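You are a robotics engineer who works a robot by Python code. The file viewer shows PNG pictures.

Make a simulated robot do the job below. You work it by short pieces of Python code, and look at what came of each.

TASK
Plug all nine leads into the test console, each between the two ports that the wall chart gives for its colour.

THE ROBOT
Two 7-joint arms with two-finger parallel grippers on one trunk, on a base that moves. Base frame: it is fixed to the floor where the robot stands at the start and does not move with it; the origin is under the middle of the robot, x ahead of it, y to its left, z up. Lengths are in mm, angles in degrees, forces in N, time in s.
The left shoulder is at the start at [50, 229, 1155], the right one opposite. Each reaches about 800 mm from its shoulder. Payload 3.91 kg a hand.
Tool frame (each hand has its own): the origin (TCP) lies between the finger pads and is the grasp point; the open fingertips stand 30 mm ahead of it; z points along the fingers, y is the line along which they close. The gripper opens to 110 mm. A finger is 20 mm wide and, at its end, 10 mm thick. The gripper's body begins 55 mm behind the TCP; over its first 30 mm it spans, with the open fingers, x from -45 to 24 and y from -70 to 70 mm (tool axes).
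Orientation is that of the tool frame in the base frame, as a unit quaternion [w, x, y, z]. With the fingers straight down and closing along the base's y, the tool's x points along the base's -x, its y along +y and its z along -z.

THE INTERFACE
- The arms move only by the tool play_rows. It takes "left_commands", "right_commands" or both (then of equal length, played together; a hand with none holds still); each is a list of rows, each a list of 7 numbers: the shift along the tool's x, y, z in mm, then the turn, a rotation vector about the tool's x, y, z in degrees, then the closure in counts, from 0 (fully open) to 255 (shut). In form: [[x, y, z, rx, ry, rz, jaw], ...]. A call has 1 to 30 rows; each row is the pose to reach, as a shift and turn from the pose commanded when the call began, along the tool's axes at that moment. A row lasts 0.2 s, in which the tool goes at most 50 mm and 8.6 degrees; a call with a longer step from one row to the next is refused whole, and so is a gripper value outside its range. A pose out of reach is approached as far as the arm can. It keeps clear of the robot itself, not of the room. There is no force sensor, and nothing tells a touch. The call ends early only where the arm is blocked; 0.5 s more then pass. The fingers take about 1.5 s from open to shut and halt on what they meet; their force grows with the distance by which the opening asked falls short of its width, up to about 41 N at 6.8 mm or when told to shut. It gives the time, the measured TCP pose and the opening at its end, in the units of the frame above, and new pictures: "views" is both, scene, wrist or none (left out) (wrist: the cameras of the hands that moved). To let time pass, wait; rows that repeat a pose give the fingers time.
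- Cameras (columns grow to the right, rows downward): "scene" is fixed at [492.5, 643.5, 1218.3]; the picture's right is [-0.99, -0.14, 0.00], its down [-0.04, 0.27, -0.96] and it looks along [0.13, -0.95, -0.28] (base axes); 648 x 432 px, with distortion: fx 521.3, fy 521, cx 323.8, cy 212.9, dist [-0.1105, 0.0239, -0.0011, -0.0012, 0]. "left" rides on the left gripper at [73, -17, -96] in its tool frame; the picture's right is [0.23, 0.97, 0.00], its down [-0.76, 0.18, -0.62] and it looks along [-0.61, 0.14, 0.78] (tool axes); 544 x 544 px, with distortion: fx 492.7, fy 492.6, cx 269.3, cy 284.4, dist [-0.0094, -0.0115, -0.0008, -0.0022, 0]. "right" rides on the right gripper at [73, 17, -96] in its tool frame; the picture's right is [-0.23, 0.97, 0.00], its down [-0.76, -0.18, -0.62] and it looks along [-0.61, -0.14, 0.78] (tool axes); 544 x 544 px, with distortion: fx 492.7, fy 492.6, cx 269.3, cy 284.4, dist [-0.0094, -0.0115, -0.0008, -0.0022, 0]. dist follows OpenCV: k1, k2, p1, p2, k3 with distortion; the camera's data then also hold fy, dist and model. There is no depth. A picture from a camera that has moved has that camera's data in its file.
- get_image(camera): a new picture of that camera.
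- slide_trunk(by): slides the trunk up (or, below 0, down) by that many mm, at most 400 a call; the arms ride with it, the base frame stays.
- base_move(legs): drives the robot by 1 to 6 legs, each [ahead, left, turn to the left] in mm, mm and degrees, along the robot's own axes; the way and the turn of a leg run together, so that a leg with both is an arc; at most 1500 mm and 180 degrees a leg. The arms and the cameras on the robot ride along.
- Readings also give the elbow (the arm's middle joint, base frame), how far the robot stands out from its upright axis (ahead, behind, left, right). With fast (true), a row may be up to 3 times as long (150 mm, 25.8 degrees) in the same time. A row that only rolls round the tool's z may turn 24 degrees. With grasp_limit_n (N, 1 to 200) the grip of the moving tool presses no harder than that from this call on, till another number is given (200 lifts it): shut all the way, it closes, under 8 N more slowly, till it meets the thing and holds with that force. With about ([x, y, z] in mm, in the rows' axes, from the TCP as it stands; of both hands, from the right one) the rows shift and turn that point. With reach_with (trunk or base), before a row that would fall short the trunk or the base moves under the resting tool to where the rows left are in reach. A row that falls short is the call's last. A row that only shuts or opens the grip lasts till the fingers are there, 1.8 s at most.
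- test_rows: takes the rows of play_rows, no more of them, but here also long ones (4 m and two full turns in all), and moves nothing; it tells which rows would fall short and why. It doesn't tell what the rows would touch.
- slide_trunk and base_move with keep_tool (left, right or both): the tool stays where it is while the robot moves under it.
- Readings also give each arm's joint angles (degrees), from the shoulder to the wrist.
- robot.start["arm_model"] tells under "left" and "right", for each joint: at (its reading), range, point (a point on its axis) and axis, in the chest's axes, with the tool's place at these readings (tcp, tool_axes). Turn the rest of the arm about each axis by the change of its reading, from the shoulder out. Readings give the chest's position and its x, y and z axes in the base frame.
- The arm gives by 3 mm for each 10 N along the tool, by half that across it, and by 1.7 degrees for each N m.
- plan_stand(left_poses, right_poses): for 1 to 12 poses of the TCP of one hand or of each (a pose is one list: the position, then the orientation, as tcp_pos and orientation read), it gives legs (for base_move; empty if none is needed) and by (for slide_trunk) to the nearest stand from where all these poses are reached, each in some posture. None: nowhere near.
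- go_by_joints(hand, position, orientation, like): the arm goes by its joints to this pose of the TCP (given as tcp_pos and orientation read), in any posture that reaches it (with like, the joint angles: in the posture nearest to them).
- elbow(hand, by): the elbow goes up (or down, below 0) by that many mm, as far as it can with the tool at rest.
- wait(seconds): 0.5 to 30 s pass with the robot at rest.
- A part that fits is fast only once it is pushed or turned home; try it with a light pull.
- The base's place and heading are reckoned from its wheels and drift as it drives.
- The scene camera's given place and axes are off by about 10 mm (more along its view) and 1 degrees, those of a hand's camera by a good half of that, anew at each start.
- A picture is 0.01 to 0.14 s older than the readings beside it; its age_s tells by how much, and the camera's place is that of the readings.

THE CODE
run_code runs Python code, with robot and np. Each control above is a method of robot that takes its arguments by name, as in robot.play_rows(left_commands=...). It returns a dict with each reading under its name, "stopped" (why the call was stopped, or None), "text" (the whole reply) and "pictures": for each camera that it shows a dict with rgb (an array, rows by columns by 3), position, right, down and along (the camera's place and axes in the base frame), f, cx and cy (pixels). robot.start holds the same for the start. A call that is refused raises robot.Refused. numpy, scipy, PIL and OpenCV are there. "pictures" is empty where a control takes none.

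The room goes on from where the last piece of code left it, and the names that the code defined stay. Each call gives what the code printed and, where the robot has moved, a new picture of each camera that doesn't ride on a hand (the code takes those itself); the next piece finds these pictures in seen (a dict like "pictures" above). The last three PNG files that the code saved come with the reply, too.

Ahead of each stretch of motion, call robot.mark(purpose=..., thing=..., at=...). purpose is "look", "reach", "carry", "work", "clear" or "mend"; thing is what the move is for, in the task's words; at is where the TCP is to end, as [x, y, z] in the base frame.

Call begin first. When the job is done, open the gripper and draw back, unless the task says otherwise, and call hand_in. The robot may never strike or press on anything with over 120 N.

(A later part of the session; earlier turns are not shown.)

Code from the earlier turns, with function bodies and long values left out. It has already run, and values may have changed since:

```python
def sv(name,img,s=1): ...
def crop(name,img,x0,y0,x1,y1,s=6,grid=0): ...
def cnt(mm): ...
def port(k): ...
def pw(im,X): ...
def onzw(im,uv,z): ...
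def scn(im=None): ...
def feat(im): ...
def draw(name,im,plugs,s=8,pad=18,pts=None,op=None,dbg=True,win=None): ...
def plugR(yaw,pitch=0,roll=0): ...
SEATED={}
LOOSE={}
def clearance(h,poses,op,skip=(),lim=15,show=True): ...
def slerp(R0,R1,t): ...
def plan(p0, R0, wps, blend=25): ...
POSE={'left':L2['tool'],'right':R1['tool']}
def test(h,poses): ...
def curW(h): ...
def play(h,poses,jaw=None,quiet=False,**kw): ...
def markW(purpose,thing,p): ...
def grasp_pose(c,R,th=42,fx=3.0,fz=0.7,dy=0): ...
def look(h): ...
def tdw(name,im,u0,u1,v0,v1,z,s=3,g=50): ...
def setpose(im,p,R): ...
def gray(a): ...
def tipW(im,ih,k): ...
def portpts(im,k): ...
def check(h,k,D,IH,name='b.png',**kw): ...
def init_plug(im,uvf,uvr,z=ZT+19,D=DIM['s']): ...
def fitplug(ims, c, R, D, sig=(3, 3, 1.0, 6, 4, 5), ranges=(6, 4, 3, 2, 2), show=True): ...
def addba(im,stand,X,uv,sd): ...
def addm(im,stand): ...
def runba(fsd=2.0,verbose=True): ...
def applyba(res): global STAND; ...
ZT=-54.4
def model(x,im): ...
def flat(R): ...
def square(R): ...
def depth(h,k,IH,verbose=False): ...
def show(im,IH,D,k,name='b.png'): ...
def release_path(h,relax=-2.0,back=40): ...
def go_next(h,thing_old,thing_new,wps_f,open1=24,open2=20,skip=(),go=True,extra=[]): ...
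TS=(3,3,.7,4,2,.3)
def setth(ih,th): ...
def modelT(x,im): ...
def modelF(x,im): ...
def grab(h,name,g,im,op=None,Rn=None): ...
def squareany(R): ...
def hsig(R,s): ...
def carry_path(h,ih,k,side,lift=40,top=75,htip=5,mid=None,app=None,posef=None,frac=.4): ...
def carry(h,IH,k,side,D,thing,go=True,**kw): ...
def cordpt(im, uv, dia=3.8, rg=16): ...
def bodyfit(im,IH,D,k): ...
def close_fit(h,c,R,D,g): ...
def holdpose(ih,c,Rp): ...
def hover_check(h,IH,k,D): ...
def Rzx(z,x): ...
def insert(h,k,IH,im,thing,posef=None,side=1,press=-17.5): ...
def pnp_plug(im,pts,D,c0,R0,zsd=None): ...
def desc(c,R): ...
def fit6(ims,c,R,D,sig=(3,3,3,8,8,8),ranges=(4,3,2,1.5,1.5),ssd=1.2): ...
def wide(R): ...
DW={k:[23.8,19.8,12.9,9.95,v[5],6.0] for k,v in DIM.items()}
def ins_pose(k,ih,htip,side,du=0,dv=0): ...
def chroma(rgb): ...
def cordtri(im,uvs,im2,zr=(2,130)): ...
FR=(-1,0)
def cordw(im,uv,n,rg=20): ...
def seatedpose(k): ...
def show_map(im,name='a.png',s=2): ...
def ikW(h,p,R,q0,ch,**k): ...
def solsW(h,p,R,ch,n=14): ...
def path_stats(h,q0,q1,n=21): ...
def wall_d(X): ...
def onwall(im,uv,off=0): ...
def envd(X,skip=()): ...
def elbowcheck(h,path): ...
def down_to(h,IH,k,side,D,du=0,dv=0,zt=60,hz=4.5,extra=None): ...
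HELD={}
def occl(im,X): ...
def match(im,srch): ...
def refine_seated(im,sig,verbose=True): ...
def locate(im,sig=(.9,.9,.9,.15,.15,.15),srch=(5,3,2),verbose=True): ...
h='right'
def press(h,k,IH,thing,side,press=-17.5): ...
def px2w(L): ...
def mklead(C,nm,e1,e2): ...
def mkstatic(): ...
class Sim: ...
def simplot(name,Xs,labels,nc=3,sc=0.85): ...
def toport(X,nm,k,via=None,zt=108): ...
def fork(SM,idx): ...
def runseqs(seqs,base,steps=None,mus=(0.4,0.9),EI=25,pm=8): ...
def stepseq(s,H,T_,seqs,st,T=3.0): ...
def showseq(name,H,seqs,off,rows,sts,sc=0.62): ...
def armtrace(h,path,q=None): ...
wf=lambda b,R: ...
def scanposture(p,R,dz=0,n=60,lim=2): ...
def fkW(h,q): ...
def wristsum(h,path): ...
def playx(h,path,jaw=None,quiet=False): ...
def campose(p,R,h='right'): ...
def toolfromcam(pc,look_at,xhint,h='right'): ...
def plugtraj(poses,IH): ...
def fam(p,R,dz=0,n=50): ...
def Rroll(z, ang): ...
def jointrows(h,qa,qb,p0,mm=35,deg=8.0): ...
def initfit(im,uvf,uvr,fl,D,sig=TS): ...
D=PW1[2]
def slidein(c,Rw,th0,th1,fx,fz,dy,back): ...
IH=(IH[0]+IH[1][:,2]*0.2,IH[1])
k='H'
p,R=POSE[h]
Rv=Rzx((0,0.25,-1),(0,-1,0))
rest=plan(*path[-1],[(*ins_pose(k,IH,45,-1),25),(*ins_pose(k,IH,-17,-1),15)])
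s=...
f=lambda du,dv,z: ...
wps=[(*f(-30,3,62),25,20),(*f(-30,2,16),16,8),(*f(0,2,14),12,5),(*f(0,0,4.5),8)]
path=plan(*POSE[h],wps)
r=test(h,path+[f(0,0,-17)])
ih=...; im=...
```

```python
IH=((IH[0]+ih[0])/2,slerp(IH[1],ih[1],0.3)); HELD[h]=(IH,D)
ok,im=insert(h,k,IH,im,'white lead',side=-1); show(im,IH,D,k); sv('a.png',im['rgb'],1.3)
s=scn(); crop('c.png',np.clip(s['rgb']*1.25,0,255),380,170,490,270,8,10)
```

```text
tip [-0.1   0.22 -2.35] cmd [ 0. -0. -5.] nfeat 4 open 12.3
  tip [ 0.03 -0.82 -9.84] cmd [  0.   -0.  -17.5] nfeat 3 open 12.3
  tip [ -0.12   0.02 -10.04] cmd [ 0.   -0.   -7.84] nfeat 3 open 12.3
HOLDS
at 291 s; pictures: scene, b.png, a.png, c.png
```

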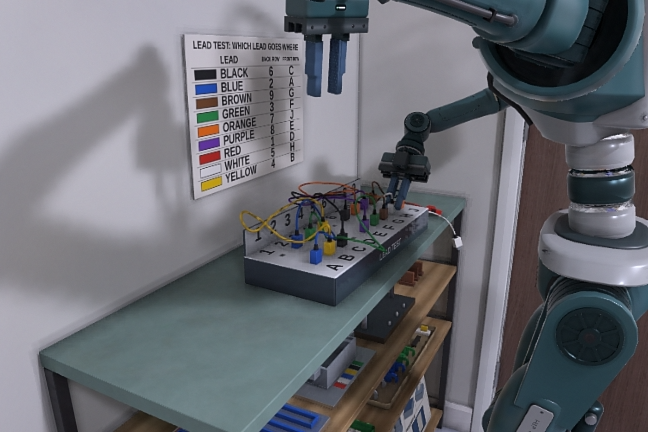

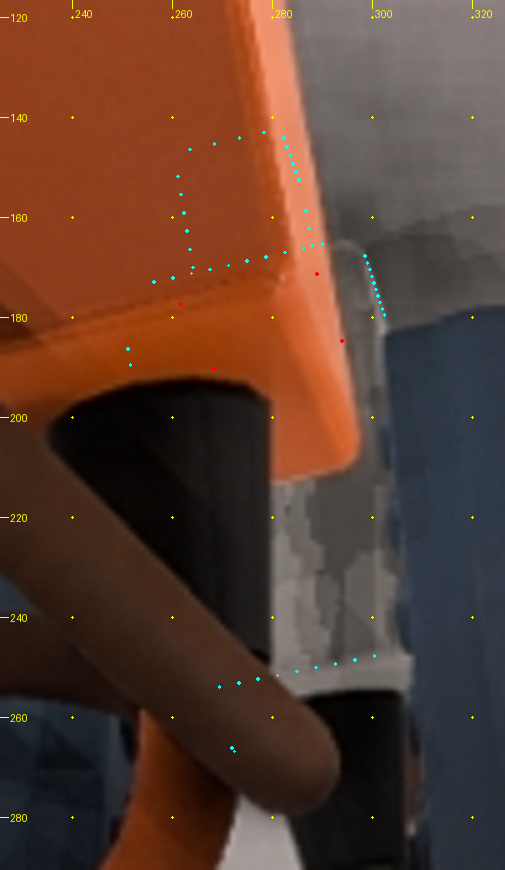

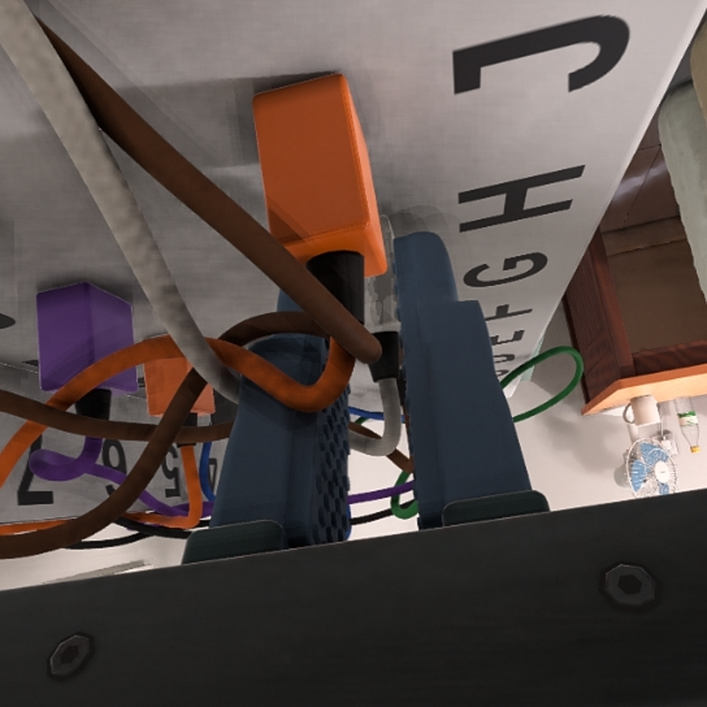

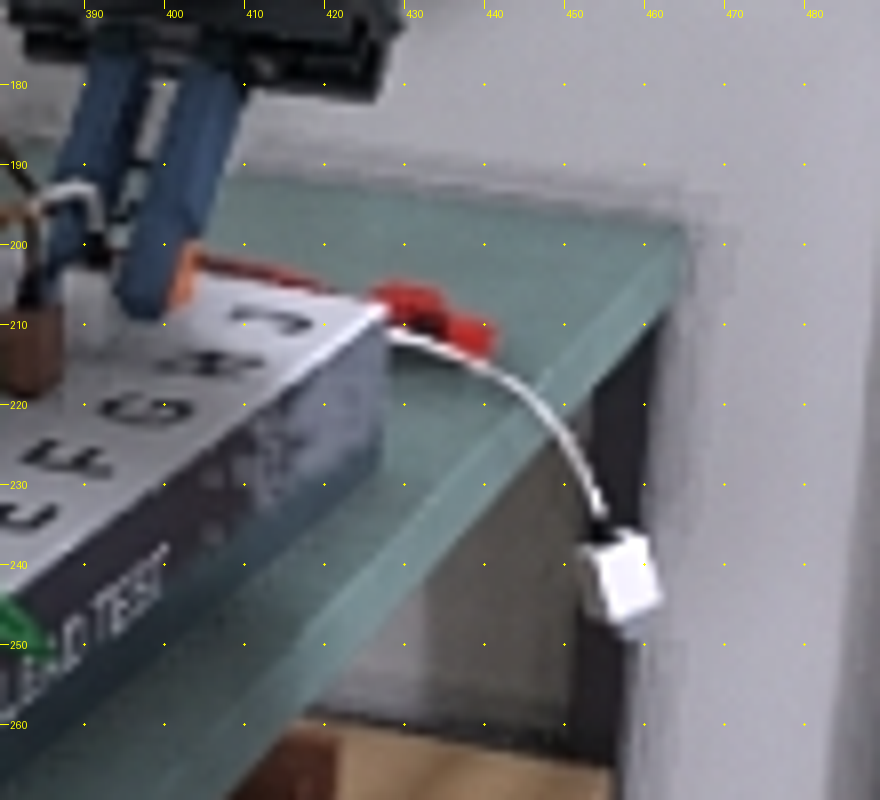

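```python
SEATED['H']='white'; HELD[h]=None
for n_ in ('W2','R1','R2'): LOOSE.pop(n_,None)
L=toolfromcam(np.array([-185,-350,190.]),(-55,-340,ZT),(-1,-0.15,0)); print(L[0].round(),L[1].round(2))
p1,R_,back=release_path(h)
path=plan(p1,R_,[(back,R_,16,16),(np.array([-70,-265,125.]),slerp(R_,L[1],0.5),35,45),(*L,35)])
Q=wristsum(h,path); clearance(h,path[:4],21,skip=('H',)); clearance(h,path[4:],90); r=test(h,path)
if 'every row' in r['text']:
    markW('clear','white lead',back); play(h,[(p1,R_)],cnt(20),quiet=True); play(h,path[:3],quiet=True)
    markW('mend','white lead, dangling plug',L[0]); playx(h,path[3:],[cnt(20)]*4+[cnt(85)]*(len(path)-7))
    R12=look(h); sv('a.png',np.clip(R12['rgb']*1.2,0,255),1.6); tdw('b.png',R12,-170,170,-480,-160,ZT+4,s=3)
    s=scn(); crop('c.png',np.clip(s['rgb']*1.25,0,255),360,170,490,280,7,10)
```

```text
[-129. -345.   82.] [[-0.98 -0.11 -0.18]
 [-0.14  0.98  0.12]
 [ 0.16  0.14 -0.98]]
q5 90..113 q6 -77..-54 q7 -77..17 q3 -77..-71 q4 98..114 maxstep 10 err 0.0 elbow-wall 32 fore 47 [ 54.  86. -77. 112.  90. -77.  17.]
clear {'fing-sJ': (11.6, 0), 'tips-sJ': (12.1, 0)}
clear {}
test: every row is in reach
right at [-129.4 -345.3   82.1] err [-0.1 -0.2  0.2] [-0.1  0.1  0.1] open 85.0 q [ 51  86 -73 112  90 -77  17] elb [-356. -480.  374.] chz 1265.1 t 295.8
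at 296 s; pictures: scene, a.png, b.png, c.png
```

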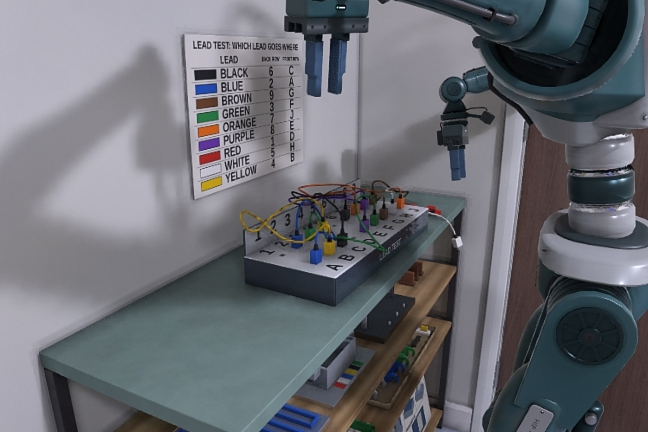

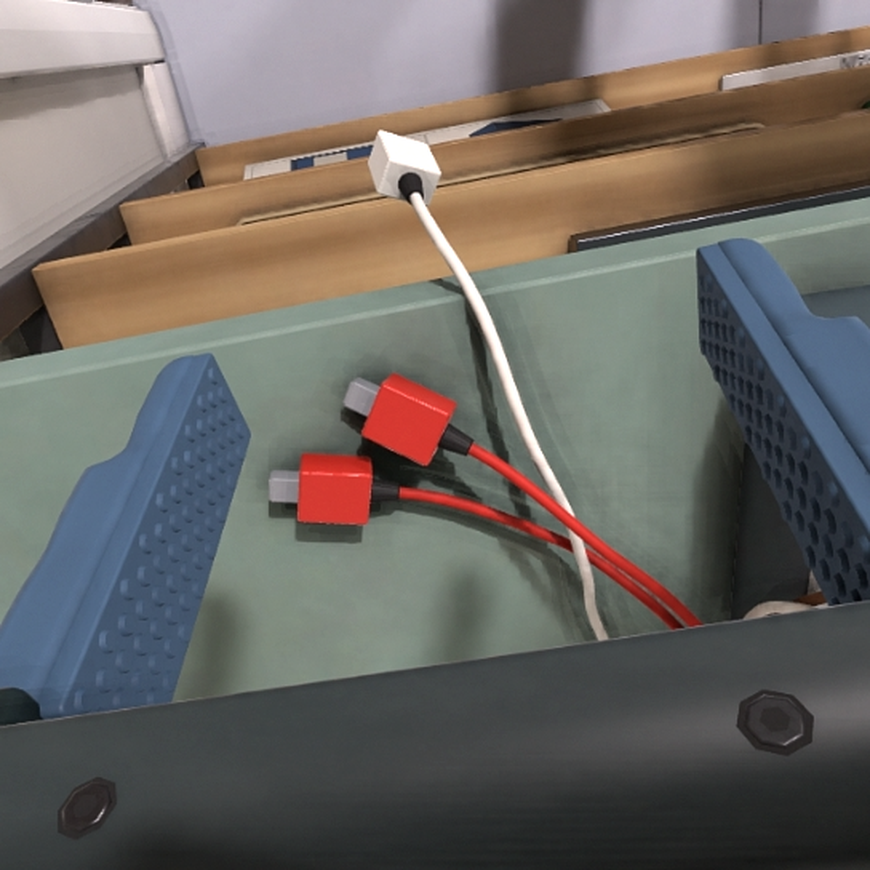

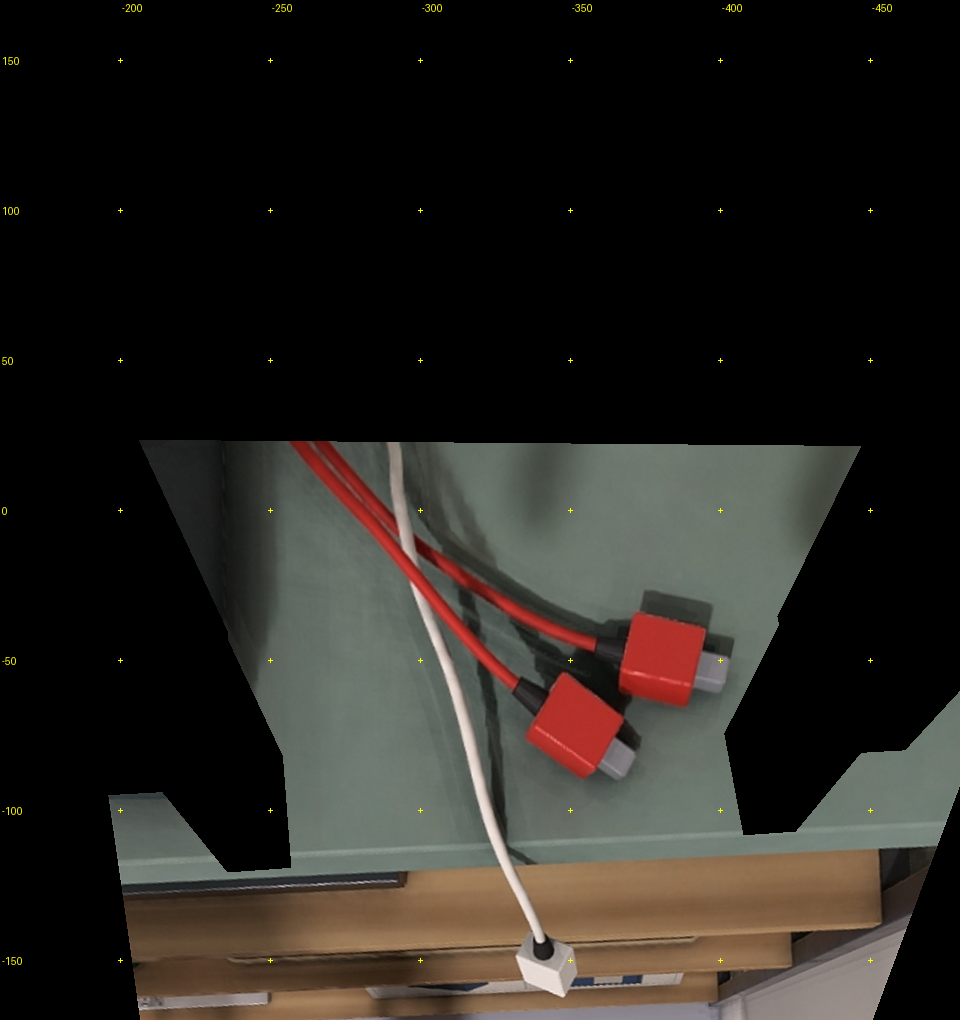

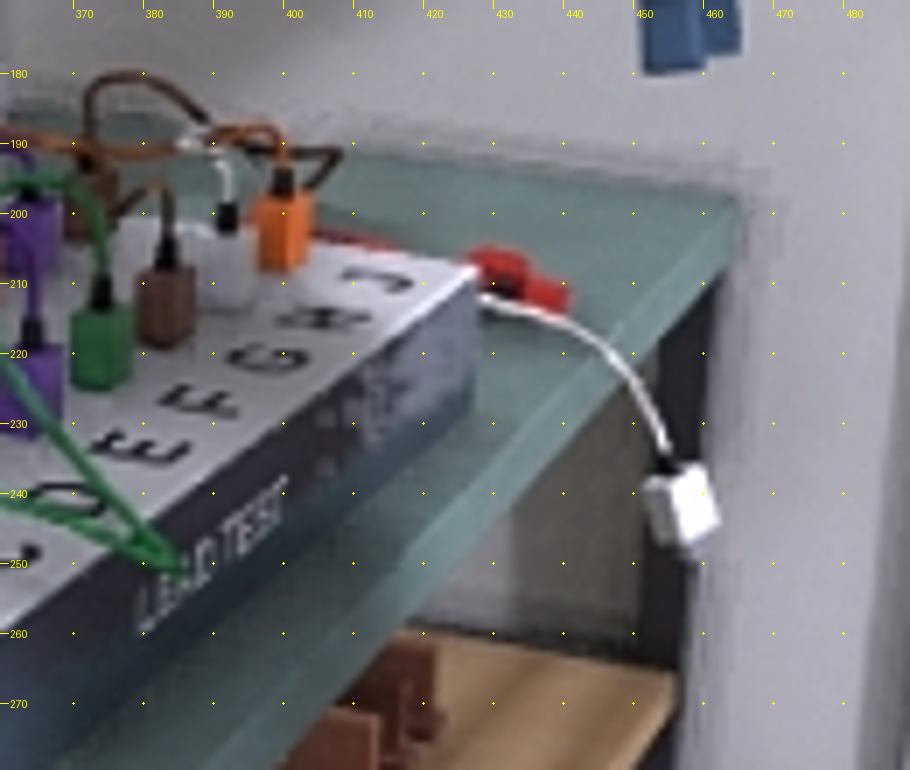

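```python
im=R12
PR1=initfit(im,(236,251),(275,273),1,DW['s'],(3,3,1,4,6,1)); PR2=initfit(im,(187,309),(231,309),1,DW['s'],(3,3,1,4,4,1)); draw('b.png',im,[PR1,PR2],pad=20)
LOOSE.update({'R1':PR1,'R2':PR2}); c=np.r_[PR1[0][:2],-47.5]; yw=np.degrees(np.arctan2(PR1[1][1,0],PR1[1][0,0]))
for th in (44,47):
    for dyw in (0,-5,5):
        g=grasp_pose(c,plugR(yw+dyw),th,1.2,3); print(th,dyw,end=' '); clearance(h,[g,(g[0]+[0,0,10],g[1])],26,skip=('R1',))
```

```text
init len 23.9
plug [ -74.6  -351.59  -46.5 ] yaw -121.6 nose-down 13.9 y-axis tilt -0.3 sd [0.36 0.19 0.79 0.97 2.21 0.64] rms 0.48
init len 23.3
plug [ -51.85 -379.94  -47.63] yaw -103.1 nose-down 0.0 y-axis tilt 0.6 sd [0.41 0.18 0.71 0.88 1.47 0.62] rms 0.25
44 0 clear {'tips-R2': (-0.2, 0), 'tips-table': (2.7, 0), 'body-console': (7.6, 0)}
44 -5 clear {'tips-R2': (-0.6, 0), 'tips-table': (2.7, 0), 'body-console': (10.8, 0)}
44 5 clear {'tips-R2': (1.1, 0), 'tips-table': (2.7, 0), 'body-console': (5.6, 0)}
47 0 clear {'tips-R2': (-0.3, 0), 'tips-table': (3.1, 0), 'body-console': (13.6, 0)}
47 -5 clear {'tips-R2': (-0.7, 0), 'tips-table': (3.1, 0)}
47 5 clear {'tips-R2': (1.0, 0), 'tips-table': (3.1, 0), 'body-console': (11.2, 0)}
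at 296 s; pictures: b.png
```

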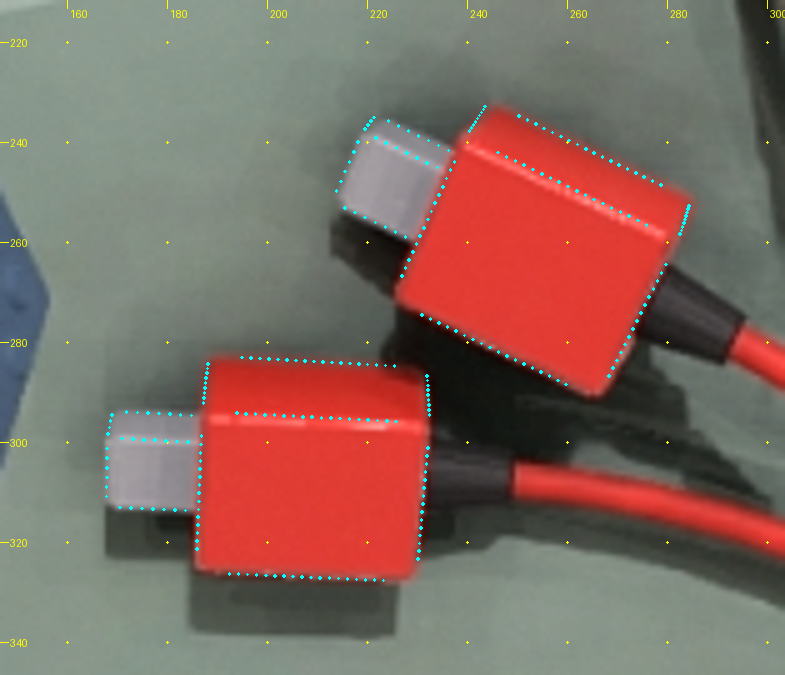

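```python
cR=PR1[0]+[0,0,0.8]; RR1=plugR(-120,13); g=grasp_pose(cR,RR1,43,1.0,2.5,dy=-1); clearance(h,[g],25,skip=('R1',))
POSE[h]=curW(h); path=plan(*POSE[h],[(g[0]+[3,5,38],g[1],25)]); wristsum(h,path+[g]); r=test(h,path+[g]); clearance(h,path,60)
if 'every row' in r['text']:
    markW('reach','red lead',g[0]); playx(h,path,cnt(25)); im=look(h)
    PR1=fitplug([im,R12],cR,RR1,DW['s'],sig=(3,3,2,4,5,3)); PR1b=fitplug([im],*PR1,sig=(3,3,1,3,4,2)); PR2=fitplug([im],*PR2,sig=TS); draw('b.png',im,[PR1b,PR2],pad=50); sv('a.png',im['rgb'],1.4)
```

```text
clear {'tips-R2': (0.2, 0), 'tips-table': (5.3, 0)}
q5 57..86 q6 -102..-82 q7 -17..14 q3 -86..-73 q4 90..110 maxstep 5 err 0.0 elbow-wall 30 fore 45 [ 54.  54. -86.  90.  57. -97. -17.]
test: every row is in reach
clear {}
right at [ -63.1 -333.5   20.2] err [ 1.7 -0.7  0.8] [-0.  -0.  -0.2] open 25.4 q [  60   56  -88   95   60 -101  -16] elb [-227. -417.  296.] chz 1265.0 t 297.8
plug [ -74.41 -352.21  -46.93] yaw -120.5 nose-down 8.6 y-axis tilt -3.9 sd [0.08 0.07 0.31 0.34 1.01 0.6 ] rms 0.44
plug [ -74.92 -353.01  -46.35] yaw -119.8 nose-down 17.5 y-axis tilt -2.9 sd [0.06 0.11 0.67 0.34 0.67 0.72] rms 0.38
plug [ -51.33 -381.27  -47.32] yaw -102.9 nose-down 0.5 y-axis tilt 0.5 sd [0.1  0.22 0.58 0.41 1.13 0.28] rms 0.31
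at 298 s; pictures: scene, b.png, a.png
```

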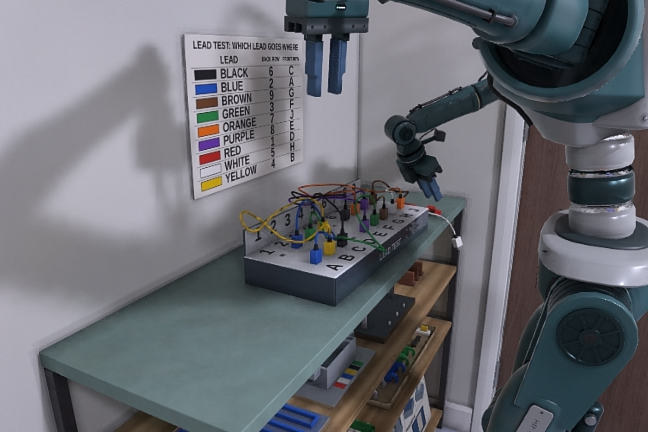

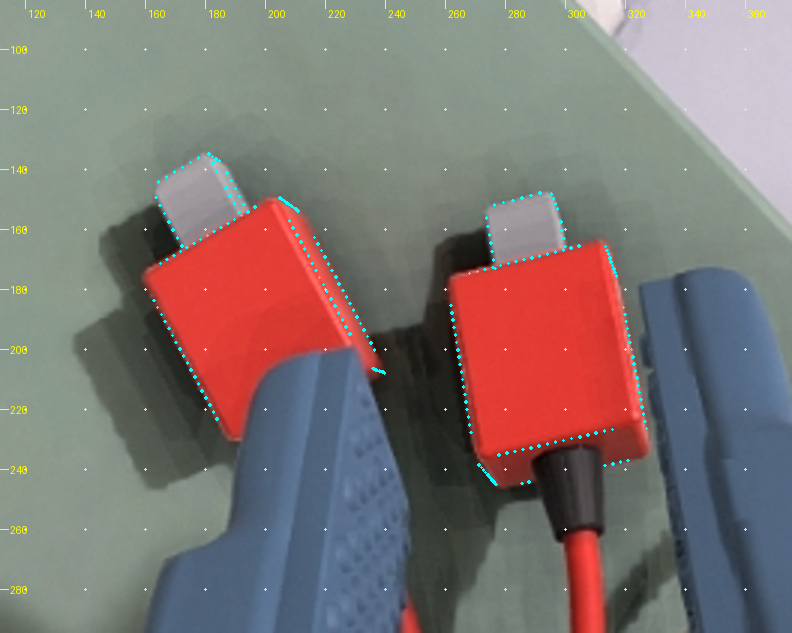

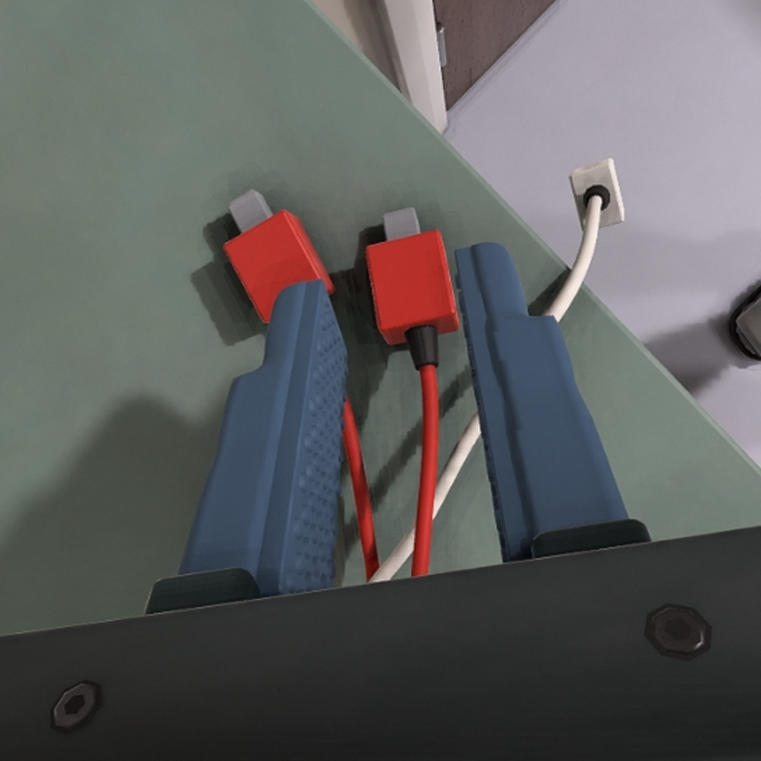

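```python
cR=np.r_[PR1b[0][:2],-46.0]; RR1=plugR(-119.5,15); D=DW['s']; LOOSE['R1']=(cR,RR1,D); LOOSE['R2']=PR2
g=grasp_pose(cR,RR1,43,0.8,2.3,dy=-0.9); im2,IH=grab(h,'R1',g,im)
```

```text
clear {'tips-R2': (-0.1, 3), 'tips-table': (5.1, 3)}
right at [ -68.9 -339.5  -18.4] err [-0.3  0.4  0.1] [-0.   0.1  0.1] open 18.8 q [ 56  56 -89  92  58 -94 -17] elb [-231. -414.  282.] chz 1265.0 t 299.5
nominal [-2.23  0.05 30.98]
inhand corr [-0.62 -0.05 -0.04 -0.14  2.62 -0.37] sd [0.15 0.13 0.46 0.48 0.51 0.37] rms 0.39 | centre [-2.68  0.1  30.55] tip [11.57  0.24 47.31] theta 40.4
at 300 s; pictures: scene, b.png
```

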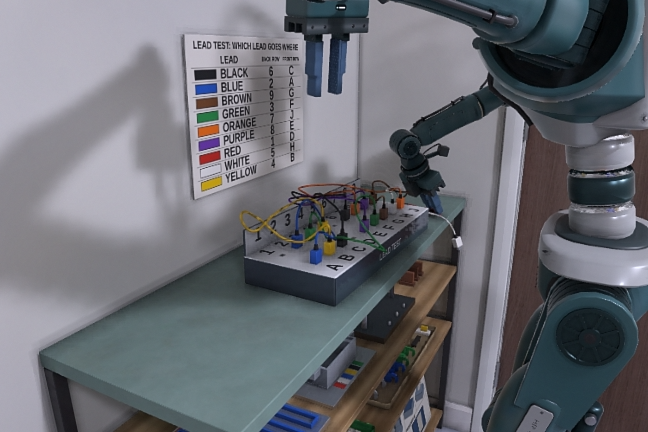

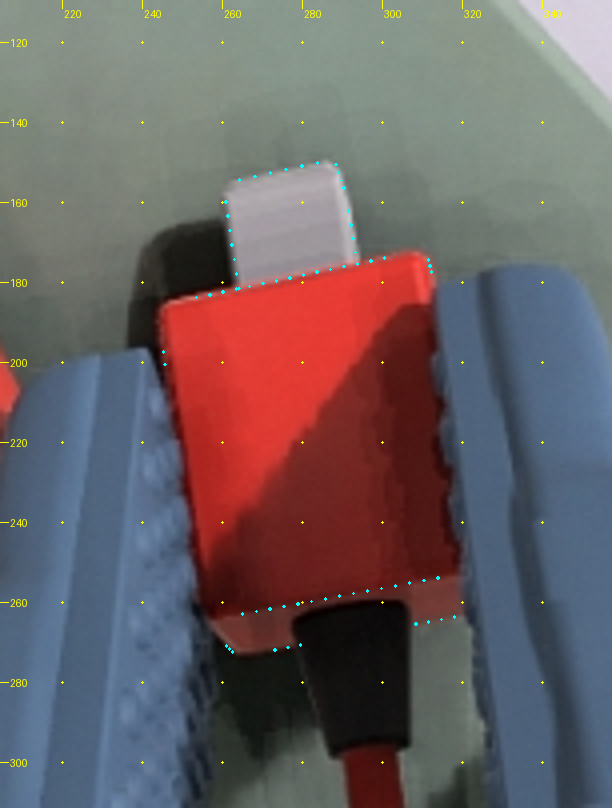

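```python
LOOSE.pop('R1'); POSE[h]=curW(h); k='D'; p,R=POSE[h]; Rv=Rzx((0.25,0,-1),(-1,0,0))
path=plan(p,R,[(p+[2,4,45],R,18,20),(np.array([-45,-265,125.]),slerp(R,Rv,0.45),30,45),(np.array([-45,-100,138.]),slerp(R,Rv,0.85),35)])
rest=plan(*path[-1],[(port(k)+[-18,0,130],Rv,25)]); dn=plan(*rest[-1],[(*ins_pose(k,IH,40,FR),25),(*ins_pose(k,IH,-17,FR),20)])
wristsum(h,path+rest+dn); clearance(h,path+rest,19); r=test(h,path+rest+dn)
if 'every row' in r['text']:
    markW('carry','red lead, to port D',ins_pose(k,IH,4,FR)[0]); playx(h,path); im=look(h); sv('a.png',im['rgb'],1.4)
    s=scn(); crop('b.png',np.clip(s['rgb']*1.25,0,255),330,140,490,300,6,10)
```

```text
q5 11..73 q6 -102..-92 q7 -17..101 q3 -101..-72 q4 94..121 maxstep 11 err 0.0 elbow-wall 45 fore 60 [  55.   18. -101.  112.   11.  -92.  101.]
clear {'tips-R2': (14.5, 0)}
test: every row is in reach
right at [ -45.8 -100.6  137.1] err [-0.8 -0.6 -0.9] [ 0.2 -0.3  0.3] open 18.6 q [ 62  44 -72 122  64 -97  63] elb [-179. -374.  289.] chz 1266.2 t 302.5
at 303 s; pictures: scene, a.png, b.png
```

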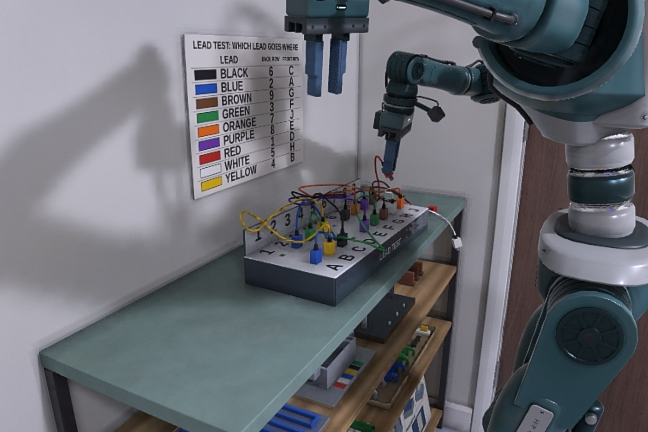

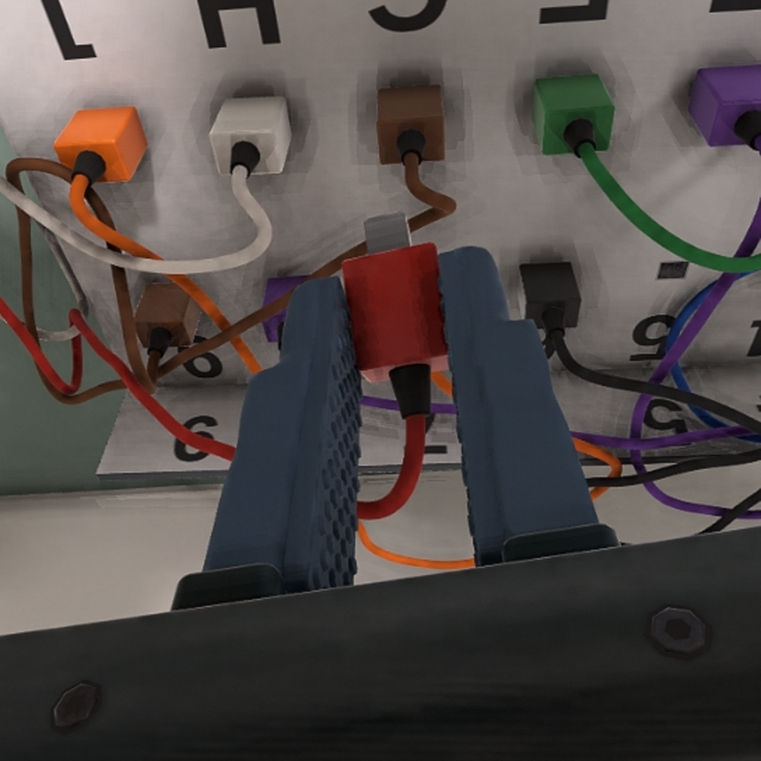

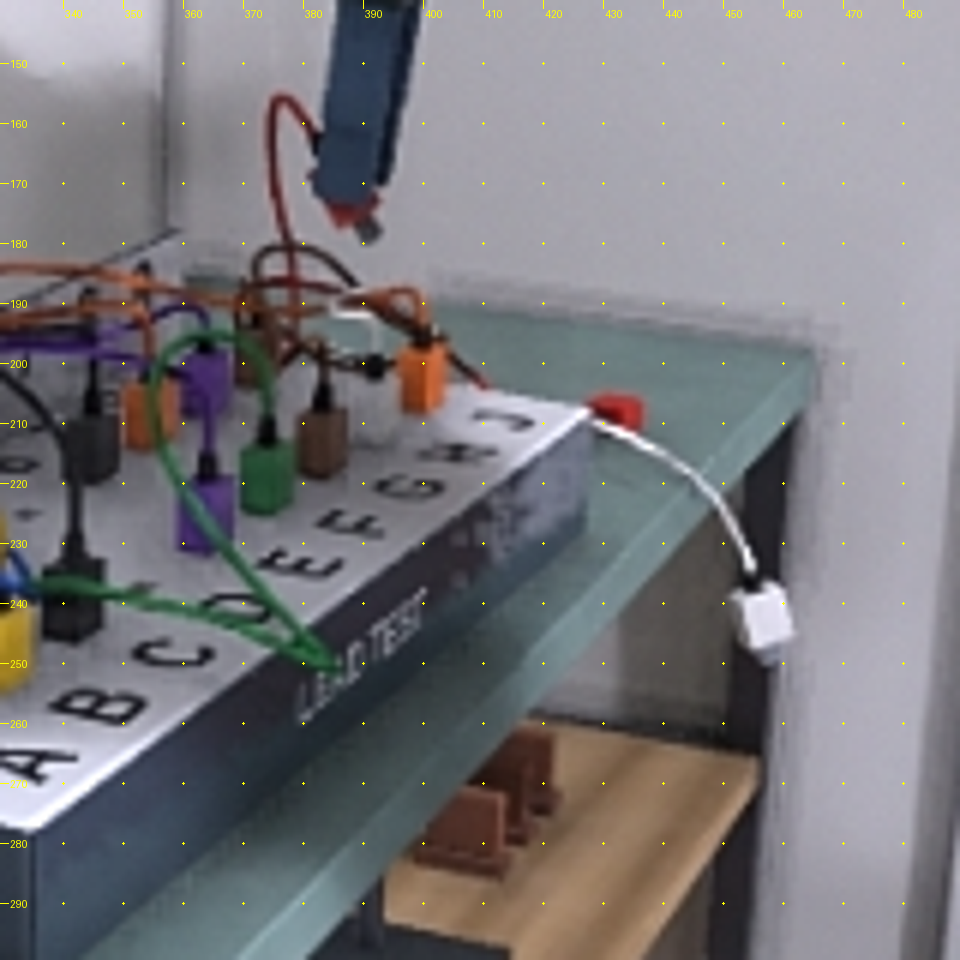

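```python
playx(h,rest); im=look(h); locate(im); show_map(im); imD=im
s=scn(); crop('b.png',np.clip(s['rgb']*1.25,0,255),310,140,480,290,6,10)
```

```text
right at [-54.   49.9 131.7] err [-0.9  0.7  1.7] [ 0.5 -0.2  0.2] open 18.6 q [  64   18  -78  113   53 -102   87] elb [-118. -245.  258.] chz 1263.9 t 304.2
locate [-0.81 -0.36 -0.43  0.01  0.06 -0.09] sd [0.34 0.34 0.47 0.11 0.13 0.08] pD:0.1 gE:0.2 gF:0.3 g2:0.4 g7:0.1 g8:0.1
 +seated ['E', 'B', '3', '2', '4', 'F', '6', '7', 'C'] [-1.33 -0.12 -0.1  -0.05  0.09 -0.05] sd [0.27 0.27 0.26]
at 305 s; pictures: scene, a.png, b.png
```

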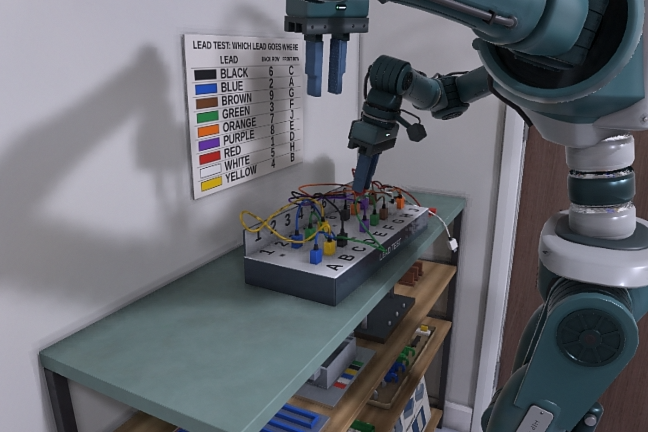

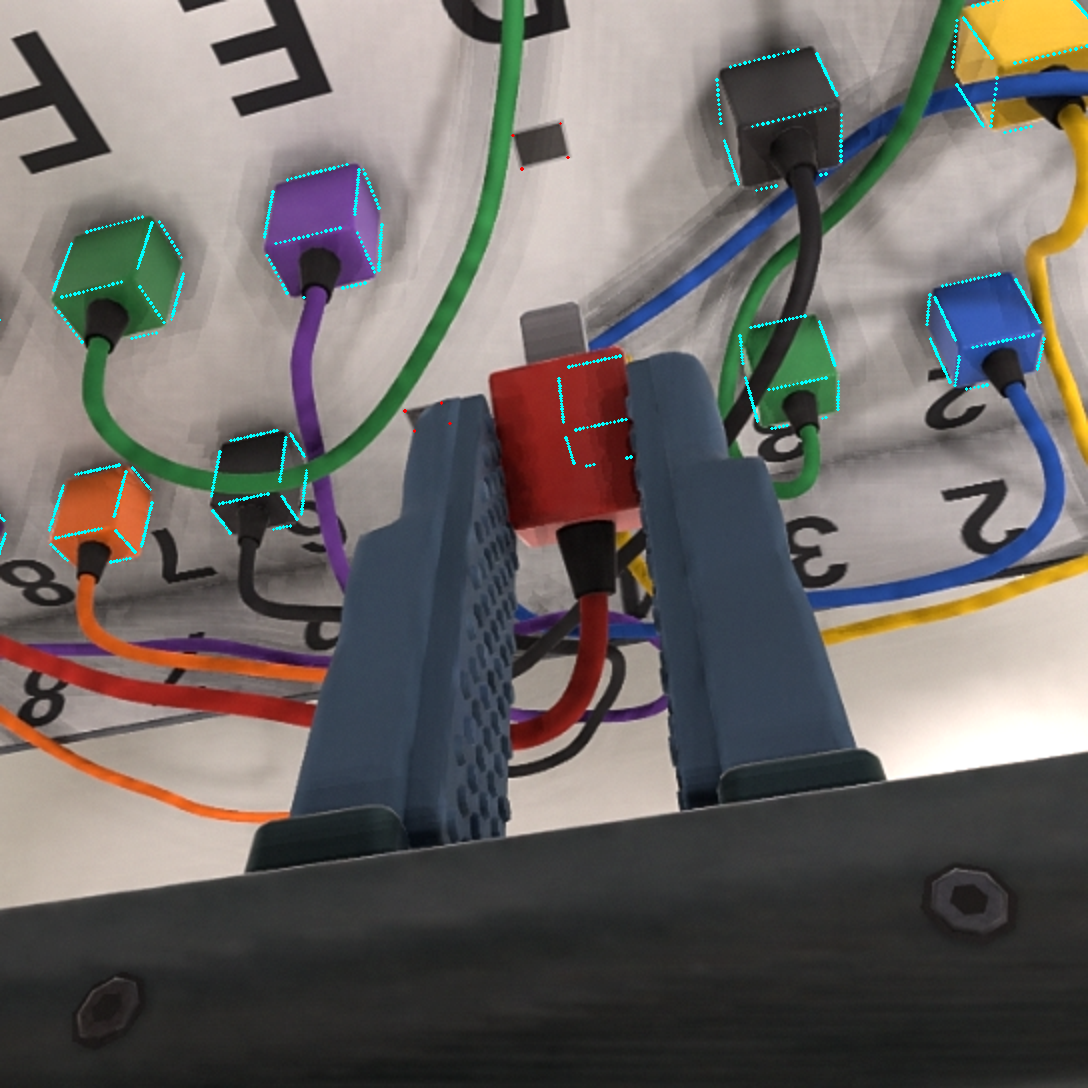

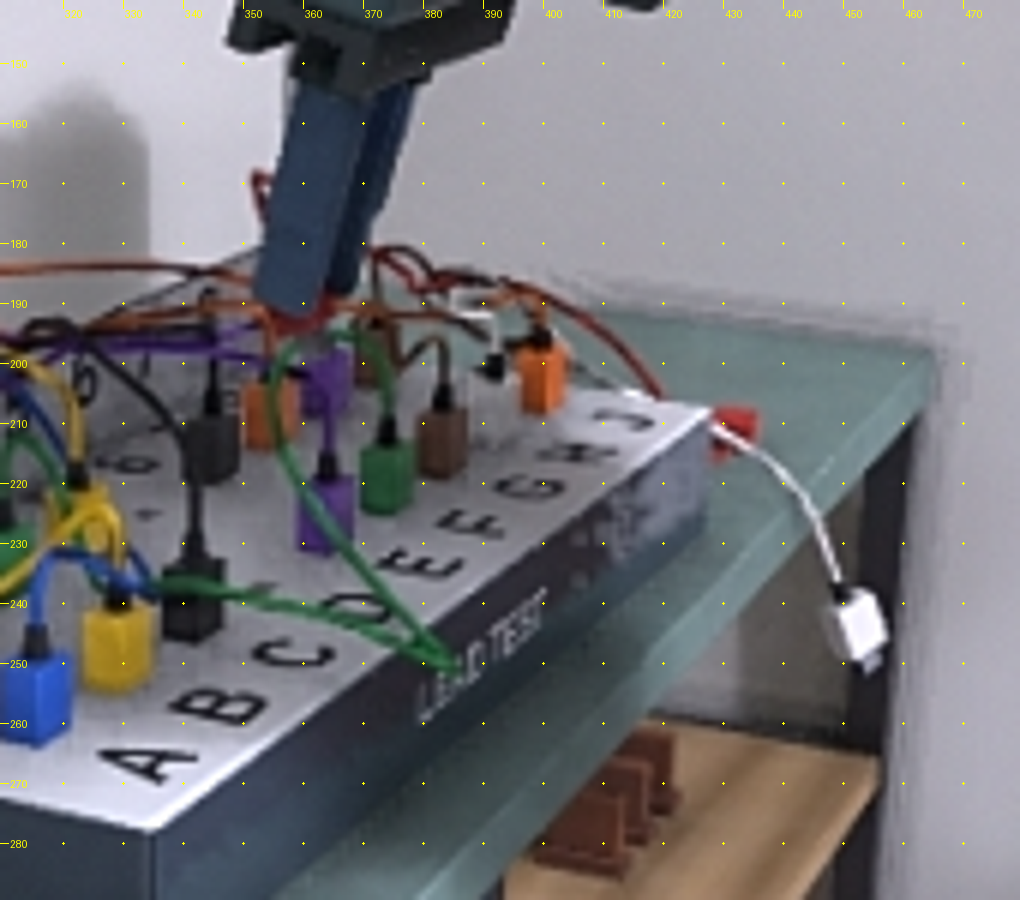

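```python
cordtri(im,[(257,8),(254,45),(250,85),(240,120),(225,155),(205,190),(180,220),(150,237)],s,zr=(1,75))
```

```text
(257, 8) by width [-57.  49. -14.] | cands [([-81.0, 53.0, 42.0], np.float64(0.11)), ([-70.0, 51.0, 16.0], np.float64(0.04))]
(254, 45) by width [-43.  44. -12.] | cands [([-73.0, 50.0, 48.0], np.float64(0.09))]
(250, 85) by width [-27.  37.  -9.] | cands []
(240, 120) by width [-18.  30.   4.] | cands [([-40.0, 36.0, 37.0], np.float64(0.05))]
(225, 155) by width [-7. 19. 11.] | cands []
(205, 190) by width [ 5.  5. 18.] | cands []
(180, 220) by width [ 16. -11.  24.] | cands [([-19.0, 5.0, 62.0], np.float64(0.06)), ([-14.0, 2.0, 57.0], np.float64(0.06))]
(150, 237) by width [  4. -20.  45.] | cands [([-12.0, -11.0, 61.0], np.float64(0.06))]
at 305 s; pictures: none, as the robot has not moved
```

```python
def tripoly(im,uvs,im2,poly,zr=(0,90)):
    poly=np.array(poly,float); P=np.vstack([a+(b-a)*np.linspace(0,1,20)[:,None] for a,b in zip(poly[:-1],poly[1:])])
    for uv in uvs:
        zs=np.arange(*zr,0.5);X=np.array([onzw(im,uv,z) for z in zs]);q=pw(im2,X);d=np.linalg.norm(q[:,None]-P[None],axis=2).min(1)
        pk=[i for i in range(1,len(d)-1) if d[i]<=d[i-1] and d[i]<d[i+1] and d[i]<1.5]; print(uv,[X[i].round().astype(int).tolist() for i in pk])
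tripoly(im,[(257,8),(254,45),(250,85),(240,120),(225,155),(205,190),(180,220),(150,237)],s,[(372,198),(366,194.5),(359,197),(355.5,204),(356,212),(361,221),(368,231),(376,241),(384,249)])
```

```text
(257, 8) [[-70, 51, 17]]
(254, 45) [[-61, 48, 24]]
(250, 85) [[-50, 43, 32]]
(240, 120) [[-41, 36, 38], [-71, 44, 84]]
(225, 155) [[-31, 27, 44], [-61, 36, 84]]
(205, 190) [[-24, 17, 54], [-49, 26, 83]]
(180, 220) [[-24, 7, 68], [-25, 7, 69], [-28, 9, 72]]
(150, 237) [[-18, -8, 68]]
at 305 s; pictures: none, as the robot has not moved
```

```python
POSE[h]=im['tool']; f=lambda du,dv,z: ins_pose(k,IH,z,FR,du,dv)
wps=[(*f(9,9,55),25,20),(*f(11,9,8),16,6),(*f(0,0,4.5),8)]
path=plan(*POSE[h],wps);clearance(h,path+[f(0,0,-10)],19);r=test(h,path+[f(0,0,-17)]);wristsum(h,path)
if 'every row' in r['text']:
    playx(h,path); im,ih=hover_check(h,IH,k,D); HELD[h]=(IH,D)
```

```text
clear {'tips-console': (4.1, 8), 'tips-sC': (11.0, 5)}
test: every row is in reach
q5 14..44 q6 -101..-94 q7 90..101 q3 -100..-82 q4 113..117 maxstep 10 err 0.1 elbow-wall 234 fore 249 [  58.   17. -100.  115.   14.  -95.  101.]
right at [-55.7  49.   45.2] err [ 1.2 -0.3 -2.9] [-0.3  0.3 -0.1] open 18.6 q [  57   18 -100  114   14  -95  100] elb [-139. -243.  222.] chz 1264.1 t 306.9
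locate [-0.89  0.22  0.42  0.03  0.04 -0.05] sd [0.34 0.17 0.24 0.12 0.13 0.11] gC:0.7 gD:0.7 pD:0.7 gE:0.7 g7:0.2
 +seated ['E', '3', '2', '4', 'F', '6', '7', 'C'] [-1.21  0.28  0.48  0.11  0.11 -0.01] sd [0.2  0.13 0.14]
inhand corr [ 0.    0.29 -0.15 -0.04 -0.52  0.36] sd [0.23 0.14 0.57 0.47 0.64 0.43] rms 0.39 | centre [-2.79 -0.19 30.66] tip [11.61 -0.18 47.28] theta 40.9
tip [-0.14 -0.48  3.14] refit [-0.19 -0.91  3.14]
at 307 s; pictures: scene, b.png, a.png
```

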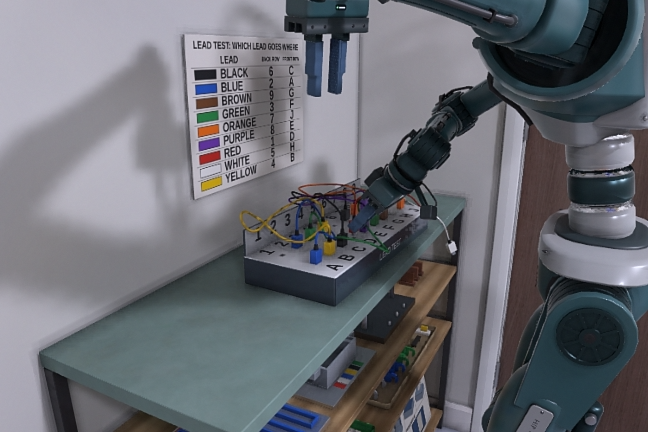

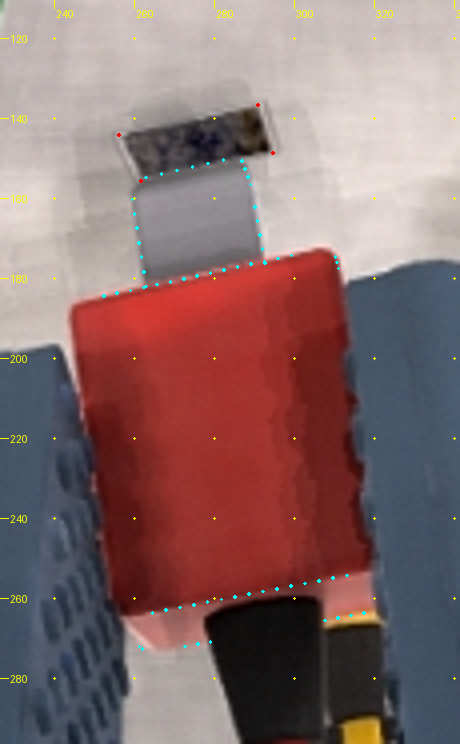

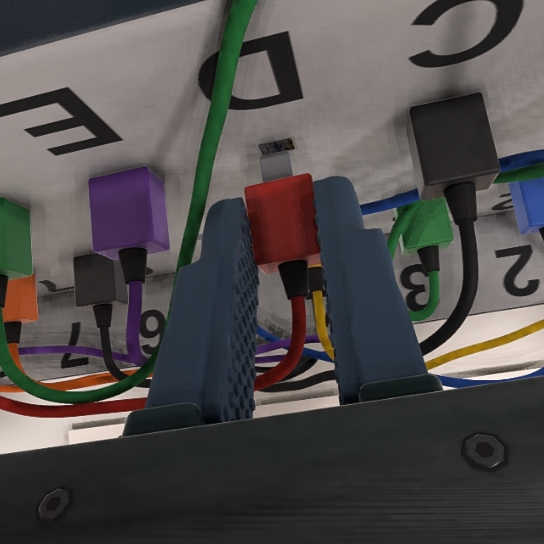

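```python
IH=(0.35*IH[0]+0.65*ih[0],slerp(IH[1],ih[1],0.5)); HELD[h]=(IH,D)
ok,im=insert(h,k,IH,im,'red lead',side=FR); show(im,IH,D,k); sv('a.png',im['rgb'],1.3)
s=scn(); crop('c.png',np.clip(s['rgb']*1.25,0,255),380,170,490,280,8,10)
```

```text
tip [-0.25 -0.03 -2.72] cmd [-0. -0. -5.] nfeat 4 open 18.6
  tip [ -0.25  -0.   -10.03] cmd [ -0.   -0.  -17.5] nfeat 4 open 18.6
  tip [ -0.34   0.04 -10.06] cmd [-0.   -0.   -8.03] nfeat 4 open 18.6
HOLDS
at 310 s; pictures: scene, b.png, a.png, c.png
```

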